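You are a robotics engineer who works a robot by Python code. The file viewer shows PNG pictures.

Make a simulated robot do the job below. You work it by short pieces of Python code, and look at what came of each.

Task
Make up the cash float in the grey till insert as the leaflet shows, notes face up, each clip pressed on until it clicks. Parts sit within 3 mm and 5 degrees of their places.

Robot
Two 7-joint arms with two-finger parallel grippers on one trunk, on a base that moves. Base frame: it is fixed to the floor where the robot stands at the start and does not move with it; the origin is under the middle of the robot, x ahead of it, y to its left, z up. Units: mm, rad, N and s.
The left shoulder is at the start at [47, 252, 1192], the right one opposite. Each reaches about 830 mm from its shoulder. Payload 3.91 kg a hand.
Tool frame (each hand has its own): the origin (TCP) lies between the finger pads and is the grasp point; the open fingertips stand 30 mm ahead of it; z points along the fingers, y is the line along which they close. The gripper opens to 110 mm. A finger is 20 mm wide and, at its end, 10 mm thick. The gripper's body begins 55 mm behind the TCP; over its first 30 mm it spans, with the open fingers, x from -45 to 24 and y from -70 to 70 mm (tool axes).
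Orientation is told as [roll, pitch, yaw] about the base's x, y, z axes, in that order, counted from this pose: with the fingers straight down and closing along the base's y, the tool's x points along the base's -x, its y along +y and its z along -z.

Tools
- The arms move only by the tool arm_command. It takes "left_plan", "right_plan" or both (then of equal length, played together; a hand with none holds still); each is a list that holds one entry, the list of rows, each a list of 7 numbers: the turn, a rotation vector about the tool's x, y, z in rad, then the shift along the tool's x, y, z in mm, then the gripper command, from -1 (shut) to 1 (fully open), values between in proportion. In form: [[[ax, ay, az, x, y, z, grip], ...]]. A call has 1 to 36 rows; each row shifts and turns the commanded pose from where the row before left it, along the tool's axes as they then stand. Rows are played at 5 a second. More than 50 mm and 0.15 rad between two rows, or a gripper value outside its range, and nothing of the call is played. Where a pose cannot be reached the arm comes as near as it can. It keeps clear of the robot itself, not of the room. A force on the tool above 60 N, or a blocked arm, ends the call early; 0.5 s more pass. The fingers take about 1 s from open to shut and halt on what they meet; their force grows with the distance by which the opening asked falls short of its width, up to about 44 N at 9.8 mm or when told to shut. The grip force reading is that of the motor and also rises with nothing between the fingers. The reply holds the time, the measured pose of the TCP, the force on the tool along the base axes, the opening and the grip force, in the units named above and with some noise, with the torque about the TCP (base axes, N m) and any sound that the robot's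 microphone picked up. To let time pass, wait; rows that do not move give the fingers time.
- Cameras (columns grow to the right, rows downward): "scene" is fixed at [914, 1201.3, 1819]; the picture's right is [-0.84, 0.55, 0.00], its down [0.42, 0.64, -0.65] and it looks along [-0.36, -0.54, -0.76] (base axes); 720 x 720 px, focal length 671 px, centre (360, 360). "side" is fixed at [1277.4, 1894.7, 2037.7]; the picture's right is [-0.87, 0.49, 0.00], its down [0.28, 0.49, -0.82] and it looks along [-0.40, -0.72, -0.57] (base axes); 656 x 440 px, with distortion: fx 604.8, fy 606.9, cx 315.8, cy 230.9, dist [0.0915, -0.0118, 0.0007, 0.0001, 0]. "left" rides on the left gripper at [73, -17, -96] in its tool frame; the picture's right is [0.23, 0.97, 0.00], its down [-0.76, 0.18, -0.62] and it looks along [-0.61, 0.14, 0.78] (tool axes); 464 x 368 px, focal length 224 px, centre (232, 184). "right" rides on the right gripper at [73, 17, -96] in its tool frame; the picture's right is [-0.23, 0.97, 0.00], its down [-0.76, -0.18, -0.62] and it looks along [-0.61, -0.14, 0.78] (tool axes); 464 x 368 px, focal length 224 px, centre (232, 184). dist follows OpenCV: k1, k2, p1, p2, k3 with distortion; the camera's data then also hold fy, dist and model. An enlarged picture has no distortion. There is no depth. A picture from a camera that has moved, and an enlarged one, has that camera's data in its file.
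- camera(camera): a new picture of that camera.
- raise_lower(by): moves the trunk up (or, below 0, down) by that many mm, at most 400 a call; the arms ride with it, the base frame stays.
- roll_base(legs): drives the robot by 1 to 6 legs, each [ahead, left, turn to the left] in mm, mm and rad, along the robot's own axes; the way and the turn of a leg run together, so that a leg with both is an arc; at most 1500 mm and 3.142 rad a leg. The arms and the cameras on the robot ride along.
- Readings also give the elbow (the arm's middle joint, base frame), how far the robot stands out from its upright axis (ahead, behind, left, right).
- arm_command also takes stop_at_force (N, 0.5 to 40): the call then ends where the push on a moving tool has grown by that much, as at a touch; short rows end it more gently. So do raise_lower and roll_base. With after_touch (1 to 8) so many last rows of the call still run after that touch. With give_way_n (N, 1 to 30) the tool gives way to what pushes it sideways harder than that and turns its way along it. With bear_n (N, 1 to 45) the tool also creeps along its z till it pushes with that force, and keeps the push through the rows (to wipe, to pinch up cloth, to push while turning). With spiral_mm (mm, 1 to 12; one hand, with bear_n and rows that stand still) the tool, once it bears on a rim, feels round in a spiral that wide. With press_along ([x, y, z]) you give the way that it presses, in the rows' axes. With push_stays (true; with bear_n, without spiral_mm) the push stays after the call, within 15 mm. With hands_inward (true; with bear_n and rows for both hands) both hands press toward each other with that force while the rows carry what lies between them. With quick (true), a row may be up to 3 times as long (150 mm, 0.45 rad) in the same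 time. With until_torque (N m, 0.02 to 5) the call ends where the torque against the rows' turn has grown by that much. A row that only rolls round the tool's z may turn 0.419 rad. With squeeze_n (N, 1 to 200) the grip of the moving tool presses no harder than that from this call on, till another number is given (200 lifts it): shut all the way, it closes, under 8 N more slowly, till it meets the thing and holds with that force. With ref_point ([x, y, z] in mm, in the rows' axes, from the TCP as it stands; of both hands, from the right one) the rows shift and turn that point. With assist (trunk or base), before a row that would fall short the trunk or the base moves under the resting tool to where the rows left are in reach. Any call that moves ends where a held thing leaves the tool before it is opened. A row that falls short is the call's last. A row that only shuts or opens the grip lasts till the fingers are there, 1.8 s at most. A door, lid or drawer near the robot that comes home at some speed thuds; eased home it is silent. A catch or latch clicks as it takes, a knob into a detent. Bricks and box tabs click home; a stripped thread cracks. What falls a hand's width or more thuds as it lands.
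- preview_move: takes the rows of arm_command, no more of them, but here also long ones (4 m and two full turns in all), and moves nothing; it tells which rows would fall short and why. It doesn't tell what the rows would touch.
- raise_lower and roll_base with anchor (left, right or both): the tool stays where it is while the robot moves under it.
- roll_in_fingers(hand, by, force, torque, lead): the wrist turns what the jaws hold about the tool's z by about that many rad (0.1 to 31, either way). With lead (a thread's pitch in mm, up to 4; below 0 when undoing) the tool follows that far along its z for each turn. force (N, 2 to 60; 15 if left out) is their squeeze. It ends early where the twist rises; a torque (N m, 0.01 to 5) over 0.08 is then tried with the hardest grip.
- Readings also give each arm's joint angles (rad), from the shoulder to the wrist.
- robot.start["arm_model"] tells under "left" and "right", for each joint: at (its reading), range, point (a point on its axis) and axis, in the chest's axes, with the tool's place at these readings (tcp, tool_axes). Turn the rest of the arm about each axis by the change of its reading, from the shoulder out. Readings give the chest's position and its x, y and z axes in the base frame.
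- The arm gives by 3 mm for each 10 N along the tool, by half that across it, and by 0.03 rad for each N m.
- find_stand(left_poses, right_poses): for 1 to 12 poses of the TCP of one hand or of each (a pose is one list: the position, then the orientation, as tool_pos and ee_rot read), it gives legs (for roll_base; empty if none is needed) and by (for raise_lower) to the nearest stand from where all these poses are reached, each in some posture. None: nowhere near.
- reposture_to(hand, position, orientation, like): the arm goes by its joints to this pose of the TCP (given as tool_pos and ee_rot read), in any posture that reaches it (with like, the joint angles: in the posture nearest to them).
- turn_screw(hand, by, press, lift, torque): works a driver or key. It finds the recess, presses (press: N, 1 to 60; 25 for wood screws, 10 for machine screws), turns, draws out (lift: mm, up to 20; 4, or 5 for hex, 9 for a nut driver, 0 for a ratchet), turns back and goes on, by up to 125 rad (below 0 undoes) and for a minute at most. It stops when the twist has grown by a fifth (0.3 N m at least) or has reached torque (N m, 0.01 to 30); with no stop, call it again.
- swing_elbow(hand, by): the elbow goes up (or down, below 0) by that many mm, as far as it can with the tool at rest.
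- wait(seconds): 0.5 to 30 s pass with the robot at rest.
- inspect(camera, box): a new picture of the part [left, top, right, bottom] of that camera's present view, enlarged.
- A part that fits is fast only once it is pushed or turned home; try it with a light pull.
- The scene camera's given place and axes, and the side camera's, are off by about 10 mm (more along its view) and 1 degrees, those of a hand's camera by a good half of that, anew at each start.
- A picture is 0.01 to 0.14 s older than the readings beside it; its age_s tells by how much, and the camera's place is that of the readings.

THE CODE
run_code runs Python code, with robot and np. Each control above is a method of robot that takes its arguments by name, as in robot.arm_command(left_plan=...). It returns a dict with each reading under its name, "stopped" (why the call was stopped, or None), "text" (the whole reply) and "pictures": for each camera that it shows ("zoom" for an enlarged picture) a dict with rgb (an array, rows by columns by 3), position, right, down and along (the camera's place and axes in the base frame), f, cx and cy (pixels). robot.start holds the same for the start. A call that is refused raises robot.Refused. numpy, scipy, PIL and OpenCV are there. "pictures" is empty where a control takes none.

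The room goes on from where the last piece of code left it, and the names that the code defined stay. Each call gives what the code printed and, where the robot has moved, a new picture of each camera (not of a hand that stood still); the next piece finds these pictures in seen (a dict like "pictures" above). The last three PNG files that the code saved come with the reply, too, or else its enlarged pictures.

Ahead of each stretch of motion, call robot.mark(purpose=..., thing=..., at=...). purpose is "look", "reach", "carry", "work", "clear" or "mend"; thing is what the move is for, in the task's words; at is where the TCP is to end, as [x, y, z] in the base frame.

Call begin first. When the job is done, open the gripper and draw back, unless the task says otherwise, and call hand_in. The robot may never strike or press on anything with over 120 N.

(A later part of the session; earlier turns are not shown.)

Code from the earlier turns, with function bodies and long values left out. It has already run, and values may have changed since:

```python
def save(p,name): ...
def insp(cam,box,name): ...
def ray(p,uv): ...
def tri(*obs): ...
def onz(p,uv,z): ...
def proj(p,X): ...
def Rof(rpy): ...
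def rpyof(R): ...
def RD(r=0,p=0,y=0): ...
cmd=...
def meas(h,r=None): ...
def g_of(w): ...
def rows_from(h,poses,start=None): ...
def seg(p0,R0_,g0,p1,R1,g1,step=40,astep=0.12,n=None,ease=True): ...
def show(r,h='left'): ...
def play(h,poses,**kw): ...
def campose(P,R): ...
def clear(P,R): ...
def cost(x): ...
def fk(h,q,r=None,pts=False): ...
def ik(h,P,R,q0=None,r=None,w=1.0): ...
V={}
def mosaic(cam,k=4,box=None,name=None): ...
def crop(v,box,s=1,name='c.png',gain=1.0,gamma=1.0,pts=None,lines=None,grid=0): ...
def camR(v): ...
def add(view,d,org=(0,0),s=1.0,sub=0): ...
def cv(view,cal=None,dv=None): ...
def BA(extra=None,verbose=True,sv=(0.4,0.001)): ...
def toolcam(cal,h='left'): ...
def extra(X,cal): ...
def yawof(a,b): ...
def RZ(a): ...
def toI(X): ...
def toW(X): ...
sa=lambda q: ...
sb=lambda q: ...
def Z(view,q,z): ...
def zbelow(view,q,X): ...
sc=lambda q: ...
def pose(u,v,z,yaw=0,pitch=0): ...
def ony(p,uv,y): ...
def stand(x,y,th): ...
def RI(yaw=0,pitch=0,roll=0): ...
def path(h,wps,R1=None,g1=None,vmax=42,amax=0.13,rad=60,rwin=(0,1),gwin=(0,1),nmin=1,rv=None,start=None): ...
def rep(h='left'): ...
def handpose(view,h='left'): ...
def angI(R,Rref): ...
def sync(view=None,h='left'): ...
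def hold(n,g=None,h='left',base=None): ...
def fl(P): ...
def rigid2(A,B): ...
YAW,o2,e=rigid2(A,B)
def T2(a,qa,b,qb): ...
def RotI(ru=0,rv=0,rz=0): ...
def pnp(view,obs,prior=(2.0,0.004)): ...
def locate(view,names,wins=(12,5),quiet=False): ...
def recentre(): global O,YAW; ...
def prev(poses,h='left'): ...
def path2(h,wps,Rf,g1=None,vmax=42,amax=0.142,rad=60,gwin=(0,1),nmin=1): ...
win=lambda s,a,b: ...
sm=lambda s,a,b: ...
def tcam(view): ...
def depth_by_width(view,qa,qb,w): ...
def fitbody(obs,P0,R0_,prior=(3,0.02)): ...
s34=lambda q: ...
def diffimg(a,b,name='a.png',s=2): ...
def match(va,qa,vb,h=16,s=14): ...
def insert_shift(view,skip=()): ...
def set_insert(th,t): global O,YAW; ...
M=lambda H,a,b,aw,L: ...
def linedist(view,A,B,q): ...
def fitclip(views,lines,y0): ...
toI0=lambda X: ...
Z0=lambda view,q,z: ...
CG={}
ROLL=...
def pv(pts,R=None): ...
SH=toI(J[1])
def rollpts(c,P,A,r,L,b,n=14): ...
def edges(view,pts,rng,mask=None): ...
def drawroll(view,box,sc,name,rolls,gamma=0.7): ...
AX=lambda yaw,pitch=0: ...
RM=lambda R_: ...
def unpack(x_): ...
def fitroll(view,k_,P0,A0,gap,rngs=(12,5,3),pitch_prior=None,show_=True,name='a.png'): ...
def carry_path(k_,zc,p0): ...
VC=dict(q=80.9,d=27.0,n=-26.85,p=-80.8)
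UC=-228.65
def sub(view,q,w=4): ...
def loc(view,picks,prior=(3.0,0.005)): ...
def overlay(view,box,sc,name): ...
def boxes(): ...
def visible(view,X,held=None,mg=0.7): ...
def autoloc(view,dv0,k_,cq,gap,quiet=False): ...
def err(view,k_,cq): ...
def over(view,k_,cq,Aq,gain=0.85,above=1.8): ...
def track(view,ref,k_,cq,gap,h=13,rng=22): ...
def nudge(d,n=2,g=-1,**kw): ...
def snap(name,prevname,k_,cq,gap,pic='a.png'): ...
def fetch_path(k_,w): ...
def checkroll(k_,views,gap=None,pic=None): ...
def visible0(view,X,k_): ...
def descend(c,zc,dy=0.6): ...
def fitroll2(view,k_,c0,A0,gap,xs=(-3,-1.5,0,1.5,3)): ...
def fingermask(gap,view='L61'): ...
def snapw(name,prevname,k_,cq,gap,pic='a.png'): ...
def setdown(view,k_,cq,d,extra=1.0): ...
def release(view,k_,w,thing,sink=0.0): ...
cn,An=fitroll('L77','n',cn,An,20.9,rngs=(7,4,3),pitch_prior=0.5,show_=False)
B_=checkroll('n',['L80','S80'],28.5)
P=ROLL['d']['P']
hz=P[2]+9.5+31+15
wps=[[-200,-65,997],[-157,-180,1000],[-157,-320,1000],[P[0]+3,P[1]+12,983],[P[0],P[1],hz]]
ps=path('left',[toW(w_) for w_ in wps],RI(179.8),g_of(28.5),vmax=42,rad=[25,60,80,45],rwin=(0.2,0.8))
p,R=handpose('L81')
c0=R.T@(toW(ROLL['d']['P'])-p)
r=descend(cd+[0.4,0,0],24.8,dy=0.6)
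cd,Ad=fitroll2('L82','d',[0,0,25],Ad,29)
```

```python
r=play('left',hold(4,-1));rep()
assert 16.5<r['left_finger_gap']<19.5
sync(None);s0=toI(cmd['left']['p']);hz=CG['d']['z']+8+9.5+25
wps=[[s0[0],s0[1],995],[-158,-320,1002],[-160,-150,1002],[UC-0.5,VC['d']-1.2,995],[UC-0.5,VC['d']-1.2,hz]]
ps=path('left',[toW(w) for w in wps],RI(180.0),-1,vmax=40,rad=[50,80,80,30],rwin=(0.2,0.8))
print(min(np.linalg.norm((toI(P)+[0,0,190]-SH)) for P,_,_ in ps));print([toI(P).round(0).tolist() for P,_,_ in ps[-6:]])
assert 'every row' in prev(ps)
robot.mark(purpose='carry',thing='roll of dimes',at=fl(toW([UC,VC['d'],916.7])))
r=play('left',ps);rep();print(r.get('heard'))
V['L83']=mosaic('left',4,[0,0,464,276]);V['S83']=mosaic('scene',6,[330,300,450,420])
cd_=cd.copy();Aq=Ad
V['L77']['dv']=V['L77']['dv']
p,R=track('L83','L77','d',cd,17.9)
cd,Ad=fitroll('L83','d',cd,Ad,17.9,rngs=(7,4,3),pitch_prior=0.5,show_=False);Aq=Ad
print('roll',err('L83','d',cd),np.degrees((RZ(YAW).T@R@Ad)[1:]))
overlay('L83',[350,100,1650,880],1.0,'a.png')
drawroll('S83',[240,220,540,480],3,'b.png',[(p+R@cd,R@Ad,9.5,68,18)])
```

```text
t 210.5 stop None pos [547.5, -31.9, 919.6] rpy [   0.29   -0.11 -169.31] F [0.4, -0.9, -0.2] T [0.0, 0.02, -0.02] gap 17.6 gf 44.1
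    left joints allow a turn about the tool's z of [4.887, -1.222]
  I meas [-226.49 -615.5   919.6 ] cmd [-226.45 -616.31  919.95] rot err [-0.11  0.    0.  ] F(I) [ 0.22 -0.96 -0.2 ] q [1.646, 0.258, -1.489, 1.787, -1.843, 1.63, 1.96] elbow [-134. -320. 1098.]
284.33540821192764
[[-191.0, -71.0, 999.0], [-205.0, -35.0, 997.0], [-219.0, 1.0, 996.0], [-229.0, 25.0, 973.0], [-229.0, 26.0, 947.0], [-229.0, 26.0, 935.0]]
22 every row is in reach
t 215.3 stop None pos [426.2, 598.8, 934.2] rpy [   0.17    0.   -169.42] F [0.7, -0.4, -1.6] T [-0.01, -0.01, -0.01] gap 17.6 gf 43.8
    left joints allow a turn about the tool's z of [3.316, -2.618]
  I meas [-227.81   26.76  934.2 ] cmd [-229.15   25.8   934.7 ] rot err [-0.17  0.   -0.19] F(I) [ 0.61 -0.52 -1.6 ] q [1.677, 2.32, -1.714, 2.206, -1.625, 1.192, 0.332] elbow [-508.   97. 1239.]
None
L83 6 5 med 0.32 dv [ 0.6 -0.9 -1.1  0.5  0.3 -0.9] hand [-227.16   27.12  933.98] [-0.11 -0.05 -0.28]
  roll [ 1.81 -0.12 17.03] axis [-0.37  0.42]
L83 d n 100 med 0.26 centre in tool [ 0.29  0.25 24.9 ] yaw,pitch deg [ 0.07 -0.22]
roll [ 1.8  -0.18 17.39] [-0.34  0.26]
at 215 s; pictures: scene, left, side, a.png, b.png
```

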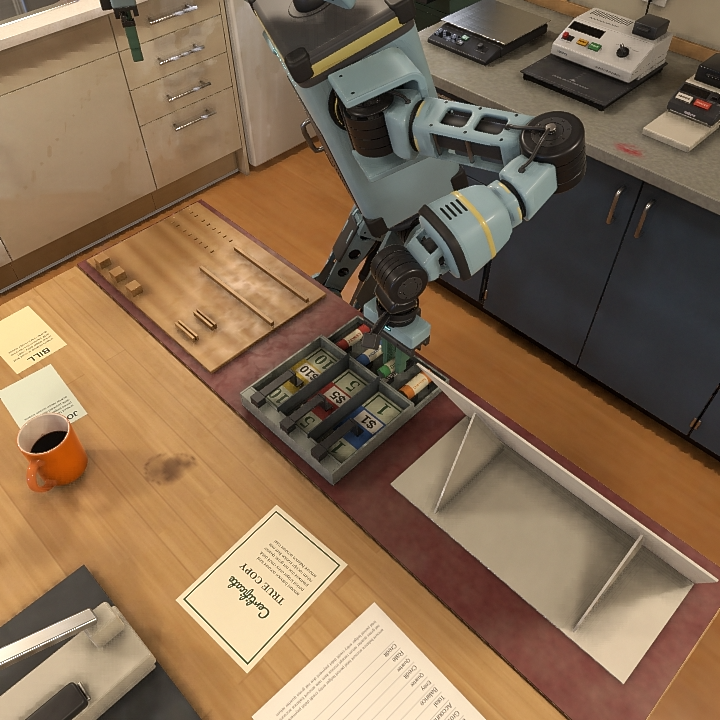

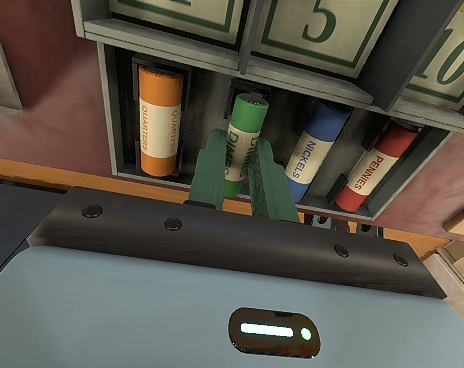

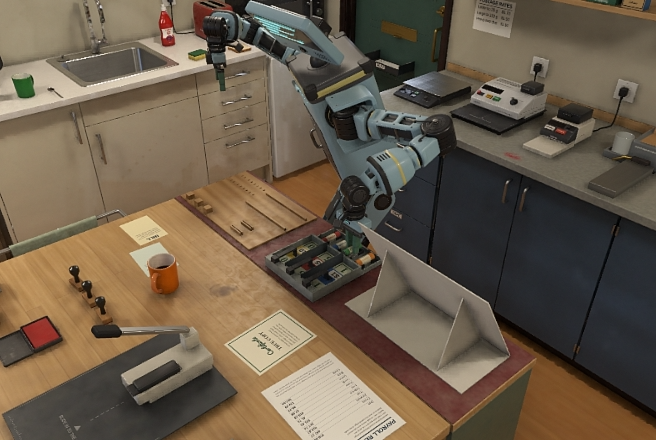

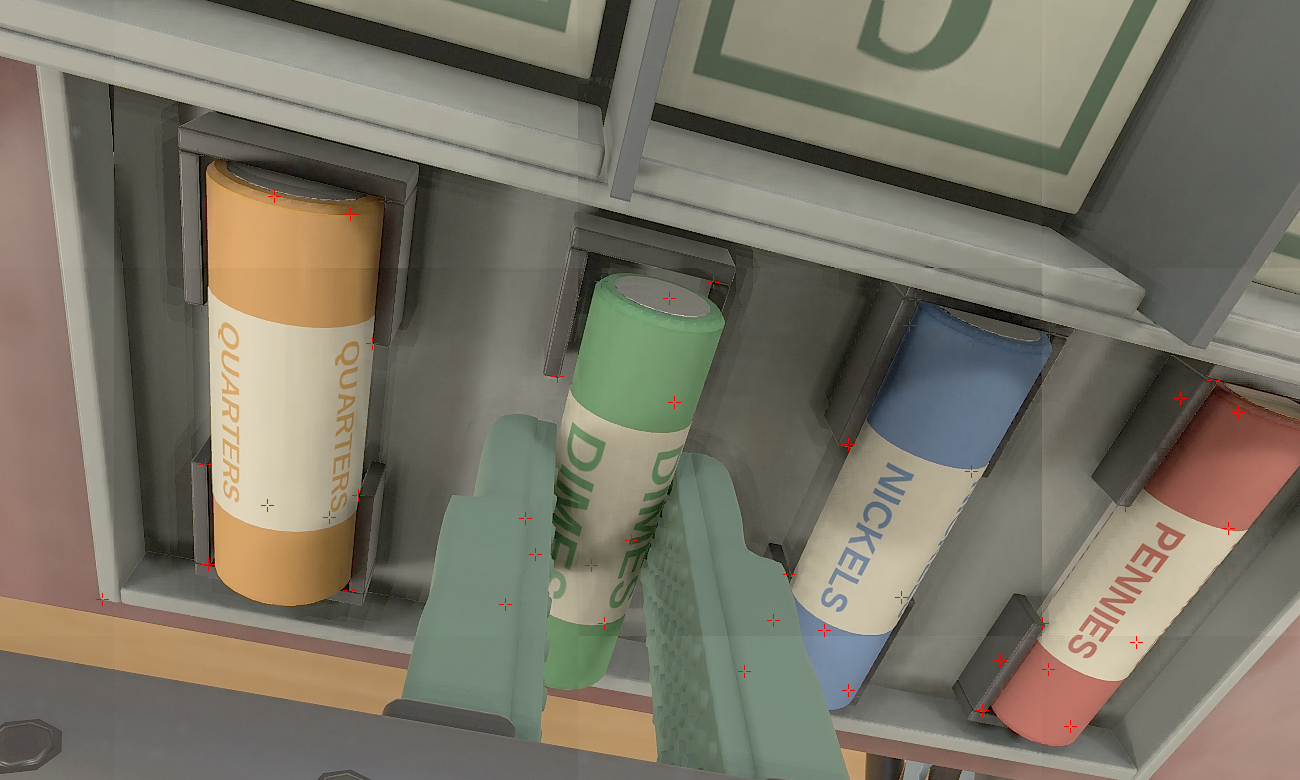

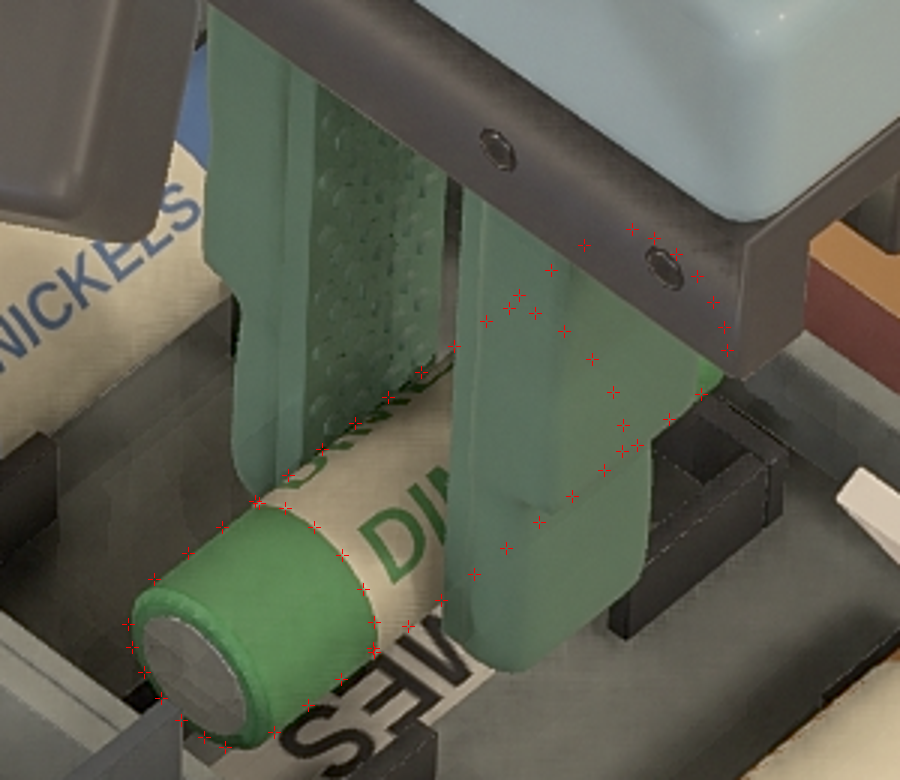

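```python
def snapf(name,prevname,k_,cq,gap,pic='a.png'):
    V[name]=mosaic('left',4,[0,0,464,276]);p,R=track(name,prevname,k_,cq,gap)
    overlay(name,[500,180,1450,850],0.9,pic);return p,R
Ad0=Ad.copy()
sync('L83');r=nudge([-1.7,0.2,-4.8],3,stop_at_force=3)
p,R=snapf('L84','L83','d',cd,17.6)
```

```text
t 216.4 stop None pos [423.1, 598.2, 930.4] rpy [   0.17    0.   -169.37] F [0.2, -0.3, -0.3] T [0.02, 0.0, 0.0] gap 17.6 gf 43.7
    left joints allow a turn about the tool's z of [3.316, -2.618]
  I meas [-230.97   26.75  930.4 ] cmd [-228.86   27.32  929.18] rot err [-0.06  0.05  0.14] F(I) [ 0.14 -0.33 -0.3 ] q [1.674, 2.323, -1.73, 2.21, -1.634, 1.18, 0.333] elbow [-507.   94. 1233.]
L84 12 10 med 0.18 dv [ 0.4  0.5 -1.3 -0.1 -0.2 -1.2] hand [-230.67   27.12  929.85] [-0.06 -0.14 -0.27]
  roll [-1.67 -0.16 13.25] axis [-0.33  0.36]
at 216 s; pictures: scene, left, side, a.png
```

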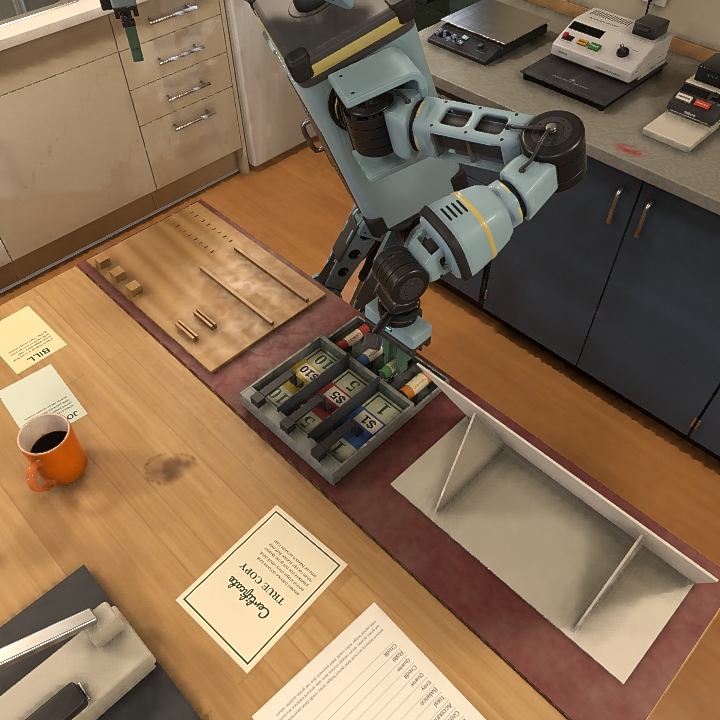

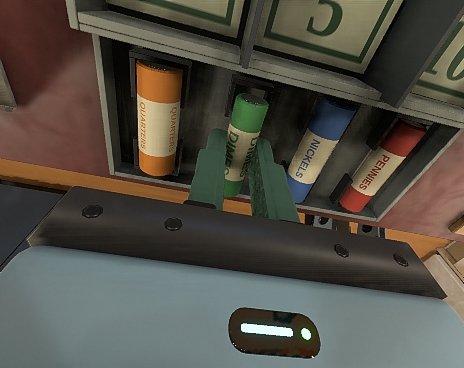

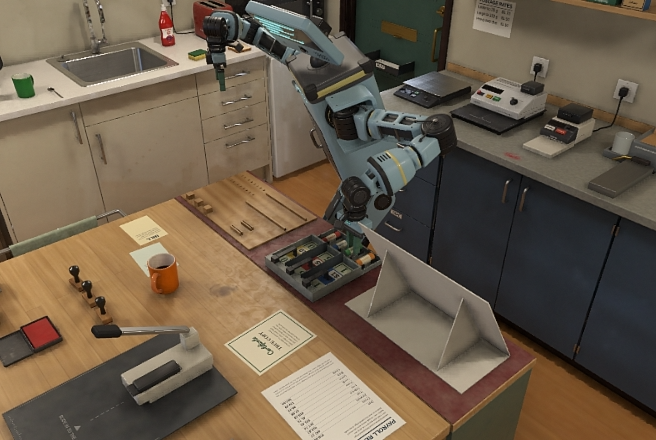

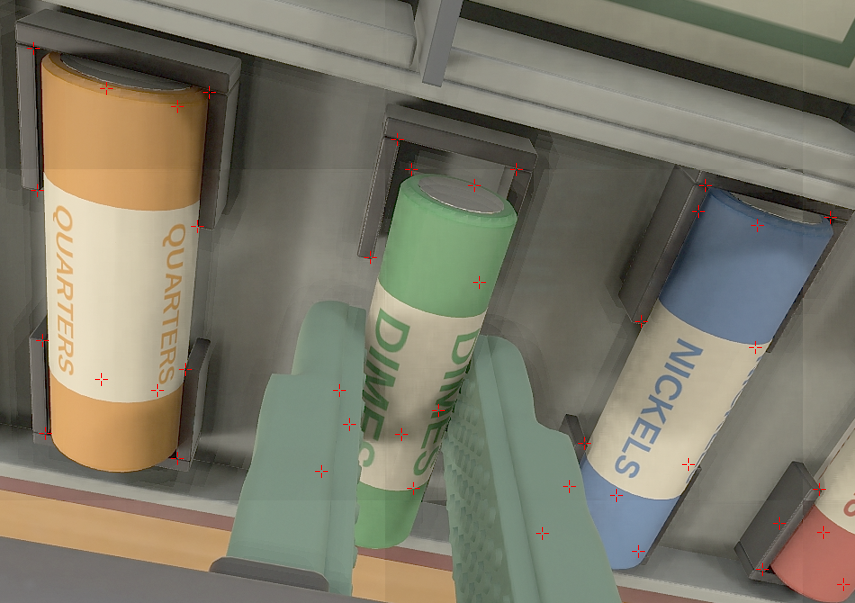

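```python
sync('L84');r=nudge([0.8,0.1,-2.0],2,stop_at_force=3)
p,R=snapf('L85','L84','d',cd,17.6)
```

```text
t 217.0 stop None pos [422.0, 598.1, 927.8] rpy [   0.17    0.   -169.37] F [0.1, 0.0, -0.4] T [-0.02, 0.02, 0.0] gap 17.6 gf 43.9
    left joints allow a turn about the tool's z of [3.316, -2.618]
  I meas [-232.07   26.86  927.8 ] cmd [-229.87   27.22  927.85] rot err [-0.11  0.14  0.13] F(I) [ 0.1  -0.02 -0.4 ] q [1.674, 2.321, -1.733, 2.208, -1.635, 1.176, 0.333] elbow [-507.   94. 1233.]
L85 12 12 med 0.17 dv [ 0.6 -0.8  0.2  0.1  0.9 -0.2] hand [-229.99   27.09  929.39] [-0.05 -0.12 -0.28]
  roll [-1.   -0.18 12.79] axis [-0.34  0.33]
at 217 s; pictures: scene, side, a.png
```

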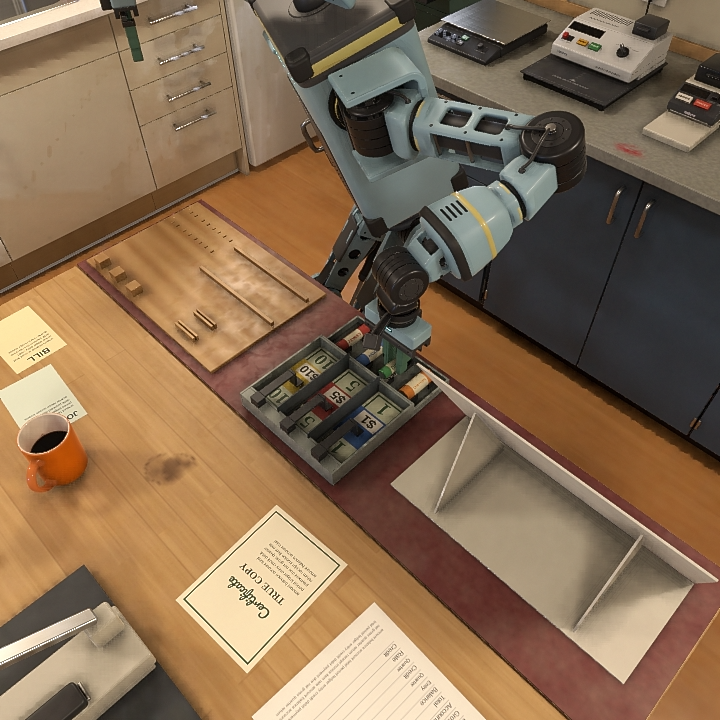

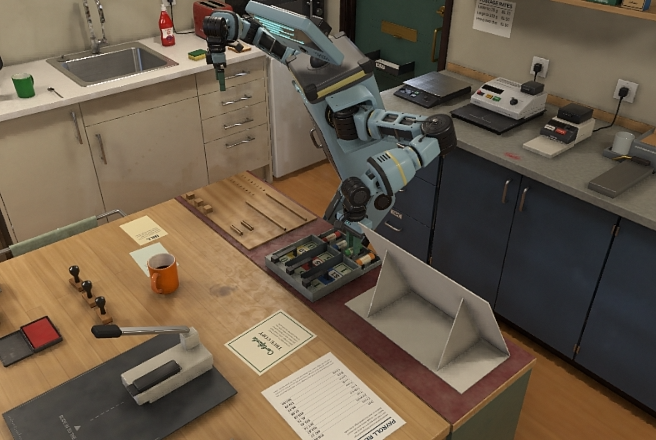

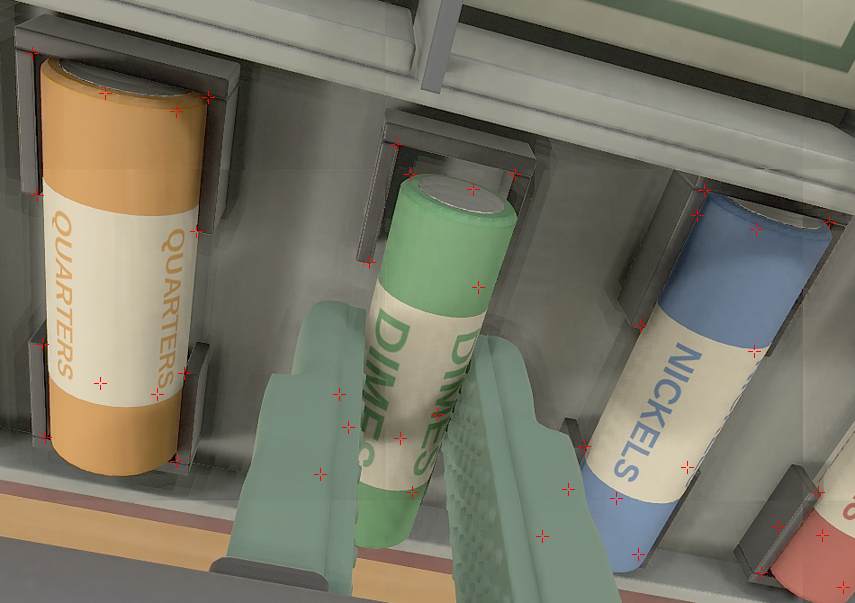

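```python
r=setdown('L85','d',cd,(0.8,0.1),extra=0.8)
p,R=snapf('L86','L85','d',cd,17.6)
```

```text
t 219.2 stop stopped in row 7 (left hand): the force on the tool changed by as much as was asked; the commanded pose now lies on the row's line, as far along as the tool got pos [424.8, 597.9, 915.3] rpy [   0.17    0.   -169.37] F [-0.6, 0.4, 0.5] T [0.03, 0.02, 0.01] gap 17.6 gf 44.1
    left joints allow a turn about the tool's z of [3.316, -2.618]
    stopped in row 7 (left hand) the force on the tool changed by as much as was asked; the commanded pose now lies on the row's line, as far along as the tool got
  I meas [-229.35   26.14  915.3 ] cmd [-229.19   27.19  915.8 ] rot err [-0.12  0.12  0.14] F(I) [-0.51  0.51  0.5 ] q [1.689, 2.302, -1.78, 2.192, -1.667, 1.155, 0.342] elbow [-507.   92. 1234.]
None
L86 10 9 med 0.27 dv [-0.2  0.1 -1.8 -0.8 -0.8 -1.1] hand [-228.95   27.41  916.61] [ 0.04 -0.08 -0.31]
  roll [0.02 0.18 0.02] axis [-0.38  0.3 ]
at 219 s; pictures: scene, left, side, a.png
```

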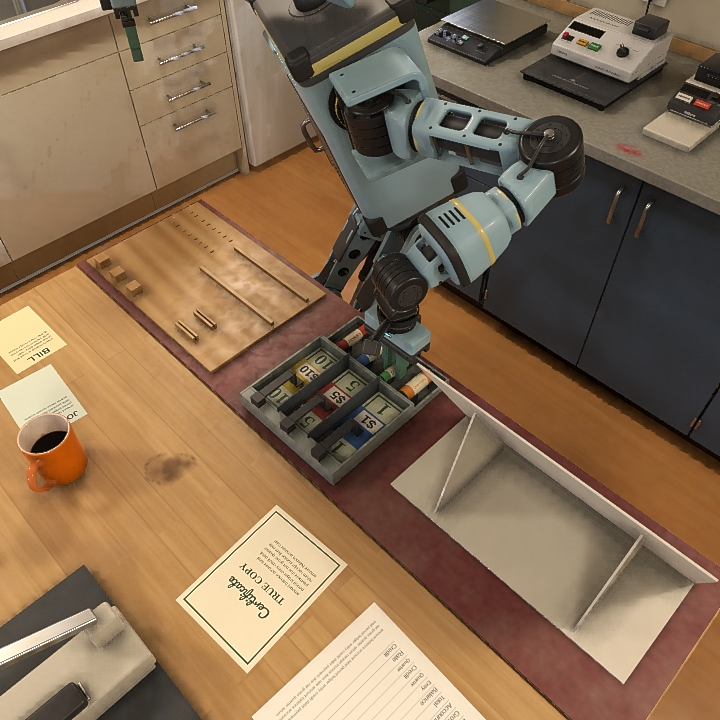

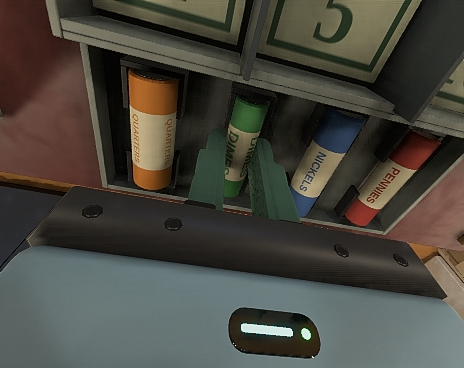

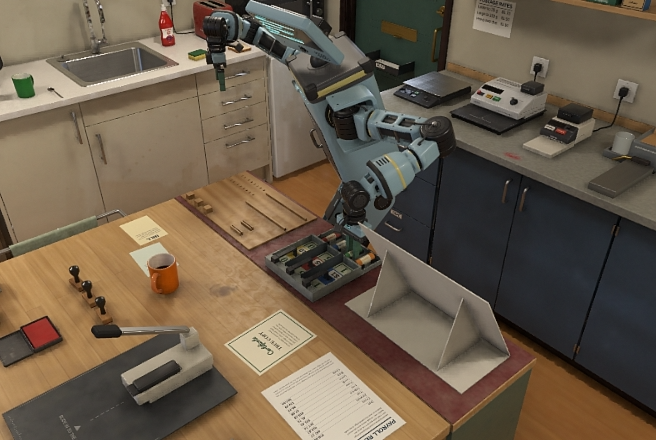

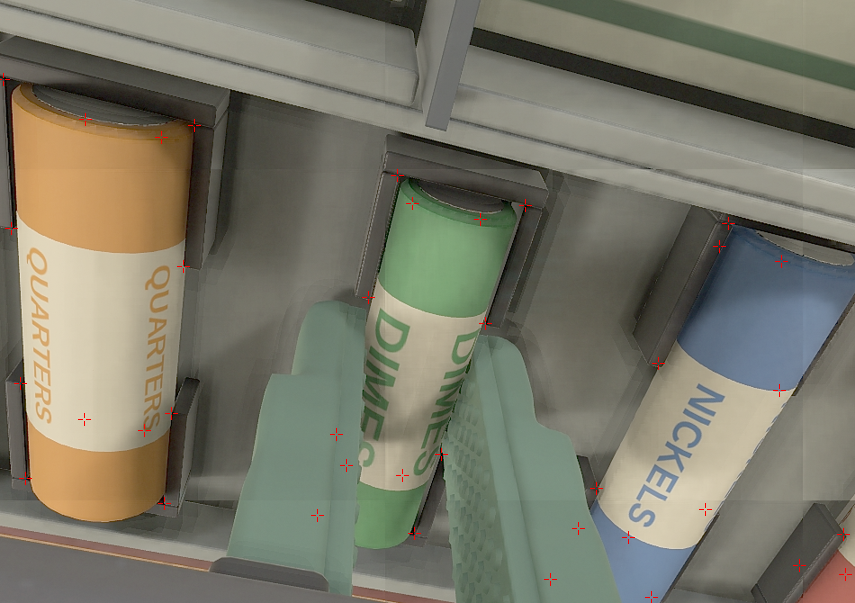

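```python
r=release('L86','d',28,'roll of dimes')
p0=cmd['left']['p'].copy();tg=toW([-200,22,1105])
ps=path('left',[tg],None,1.0,vmax=36,gwin=(0.15,0.95));assert 'every row' in prev(ps)
robot.mark(purpose='clear',thing='till insert',at=fl(tg))
r=play('left',ps);rep();print(r.get('heard'))
mosaic('left',4,[0,0,464,276],'L87');mosaic('scene',6,[230,300,470,490],'S87')
```

```text
7 every row is in reach
t 221.1 stop None pos [429.4, 599.6, 966.6] rpy [   0.17    0.   -169.42] F [0.2, 0.2, -0.3] T [0.03, 0.03, -0.03] gap 27.4 gf 0.0
    left joints allow a turn about the tool's z of [3.316, -2.618]
  I meas [-224.52   26.95  966.6 ] cmd [-222.95   27.41  966.61] rot err [-0.21  0.08  0.12] F(I) [ 0.23  0.16 -0.3 ] q [1.676, 2.342, -1.607, 2.211, -1.557, 1.281, 0.314] elbow [-515.   92. 1245.]
None
6 every row is in reach
t 222.8 stop None pos [454.1, 598.2, 1104.7] rpy [  -0.06    0.34 -169.42] F [-0.5, 0.3, 0.8] T [0.0, 0.02, -0.02] gap 110.0 gf 0.0
    left joints allow a turn about the tool's z of [3.316, -2.793]
  I meas [-200.51   20.96 1104.7 ] cmd [-200.   22. 1105.] rot err [ 0.02 -0.27  0.12] F(I) [-0.44  0.39  0.8 ] q [1.614, 2.314, -1.126, 2.121, -1.283, 1.627, 0.312] elbow [-501.   90. 1265.]
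None
at 223 s; pictures: scene, left, side, L87.png, S87.png
```

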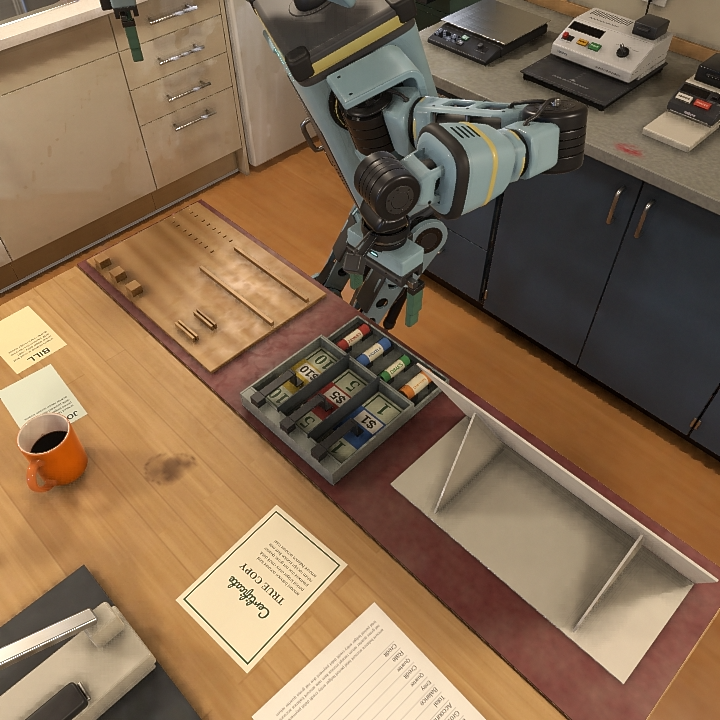

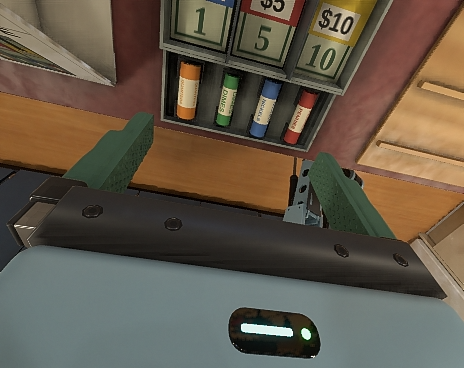

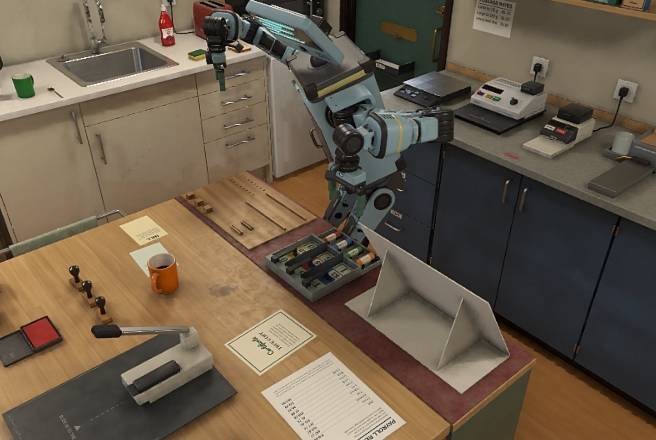

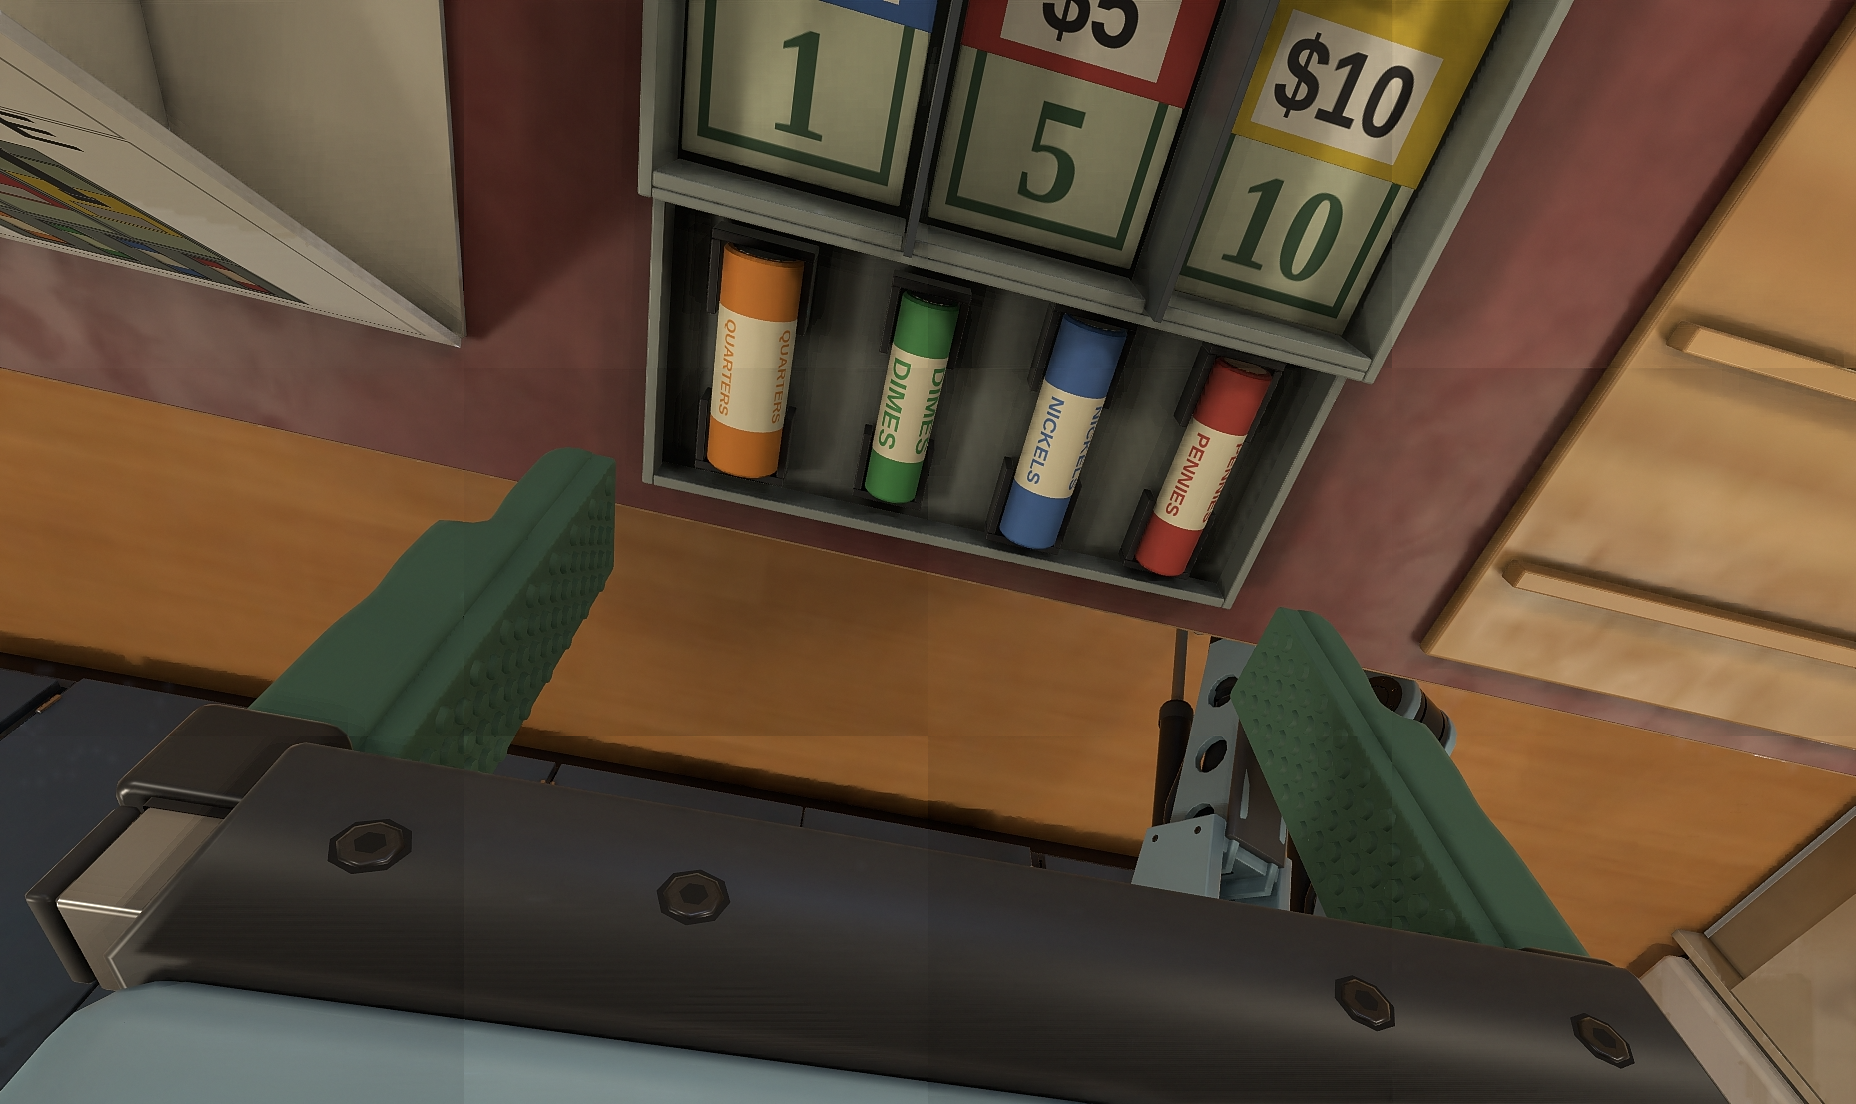

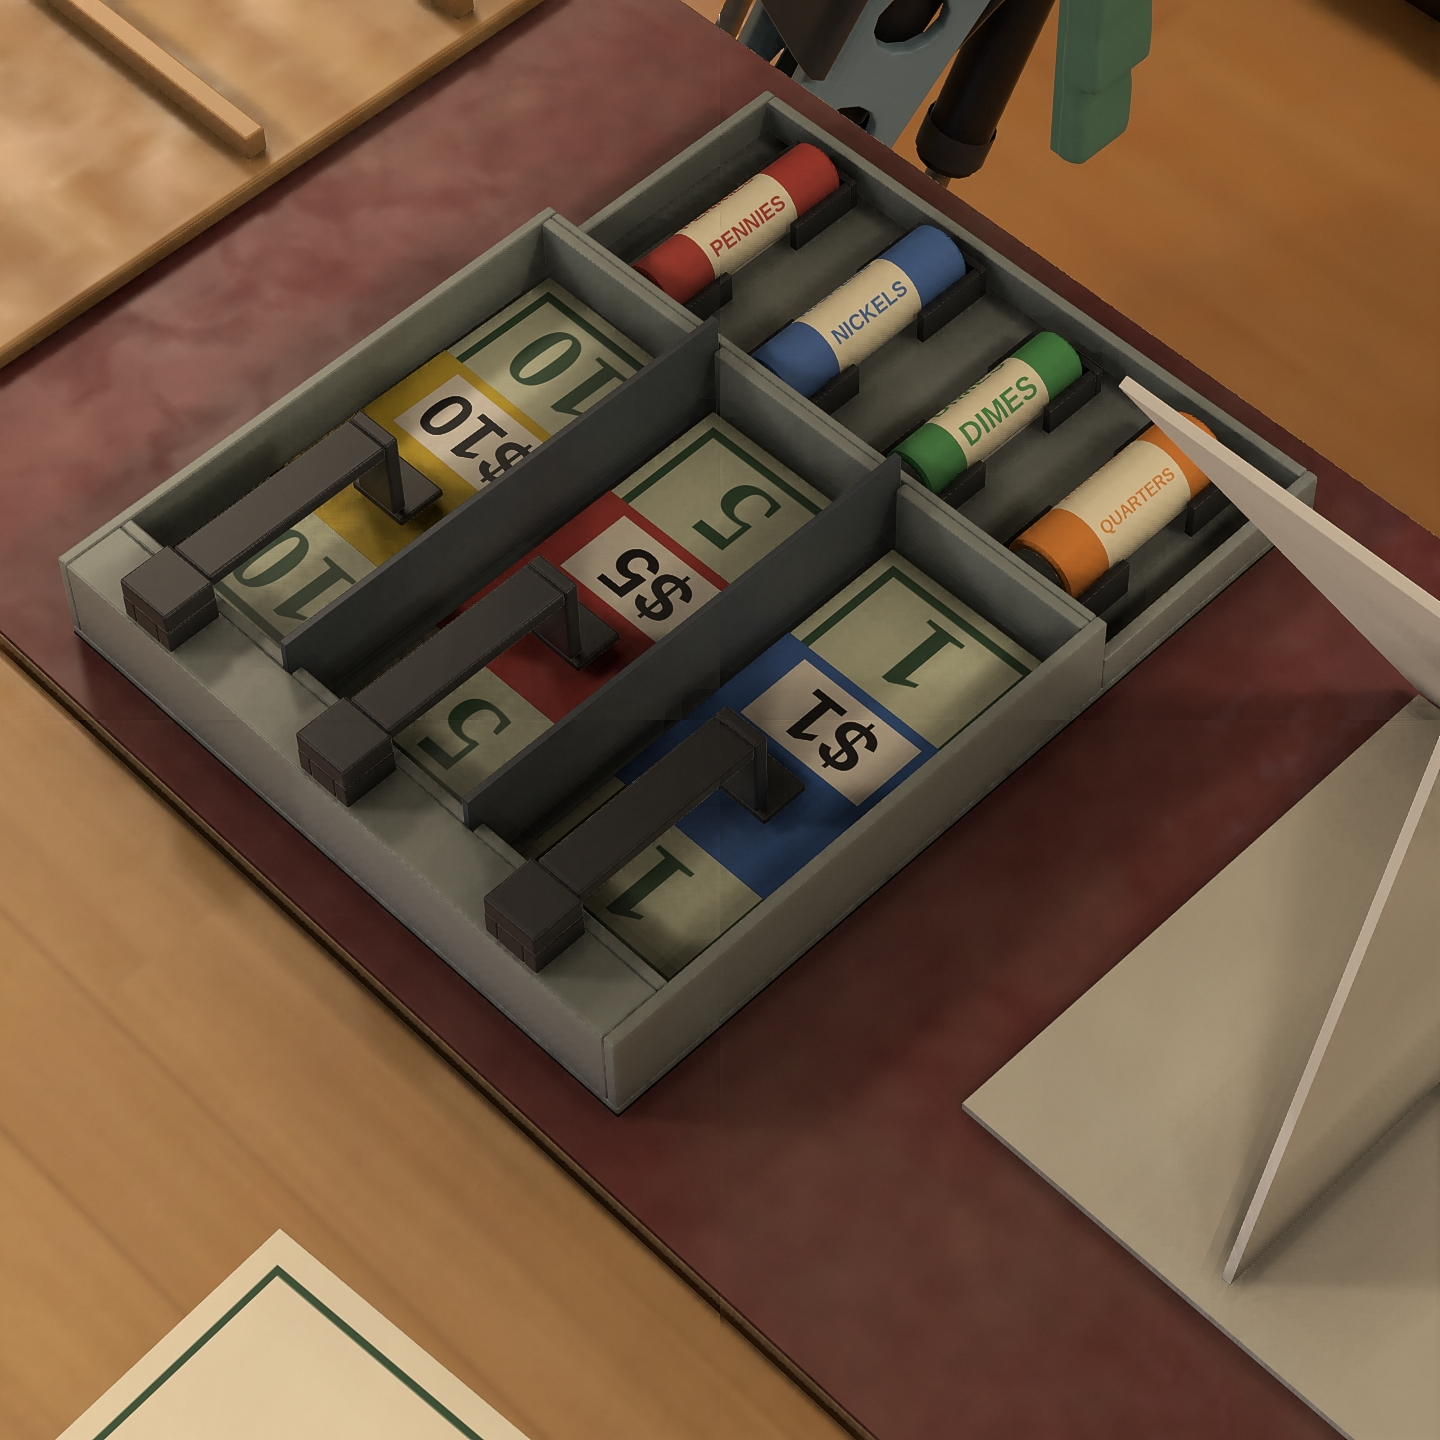

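```python
zt=892.3
def ZZ(view,qs,z=zt,w=4): return np.array([Z(view,sub(view,q,w),z)[:2] for q in qs])
print('S87 labels');
for n_,qs in {'10':[(457,374),(397,420)],'5':[(624,515),(563,564),(657,643)],'1':[(802,660),(741,712),(858,806),(922,752)]}.items(): print(n_,ZZ('S87',qs).round(2).tolist())
print('S87 frame corner',ZZ('S87',[(550,292),(713,428),(893,567)]).round(2).tolist())
print('L71w $10 frame',ZZ('L71w',[(808,139),(1201,250)]).round(2).tolist(),'bundle corners',[Z('L71w',q,zt).round(1).tolist() for q in [(773,168),(1219,290)]])
print('L71w $5 frame',ZZ('L71w',[(671,82)]).round(2).tolist())
print('L63 $1 frame',ZZ('L63',[(427,79),(810,190)]).round(2).tolist(),'bundle corners',[Z('L63',q,zt).round(1).tolist() for q in [(391,109),(822,231)]])
print('L63 $5 frame',ZZ('L63',[(1251,320)]).round(2).tolist(),Z('L63',(1248,355),zt))
crop('L71w',[660,0,1392,420],2,'a.png',gamma=0.6,grid=40)
crop('L87',[1130,0,1600,420],3,'b.png',gamma=0.6,grid=20)
crop('L53',[280,400,660,640],3.5,'c.png',gamma=0.5,grid=20)
```

```text
S87 labels
10 [[-128.39, -99.25], [-102.47, -99.41]]
5 [[-125.75, -23.3], [-99.71, -23.17], [-99.97, 16.79]]
1 [[-125.48, 51.63], [-99.45, 51.74], [-99.52, 97.76], [-125.45, 97.71]]
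S87 frame corner [[-170.72, -104.06], [-167.94, -28.73], [-167.65, 46.24]]
L71w $10 frame [[-169.57, -46.34], [-170.09, -103.61]] bundle corners [[-174.0, -42.1, 892.3], [-174.3, -108.3, 892.3]]
L71w $5 frame [[-167.37, -27.97]]
L63 $1 frame [[-167.25, 103.58], [-167.15, 46.37]] bundle corners [[-171.8, 107.9, 892.3], [-171.6, 42.1, 892.3]]
L63 $5 frame [[-167.18, -29.65]] [-171.77  -33.21  892.3 ]
at 223 s; pictures: a.png, b.png, c.png
```

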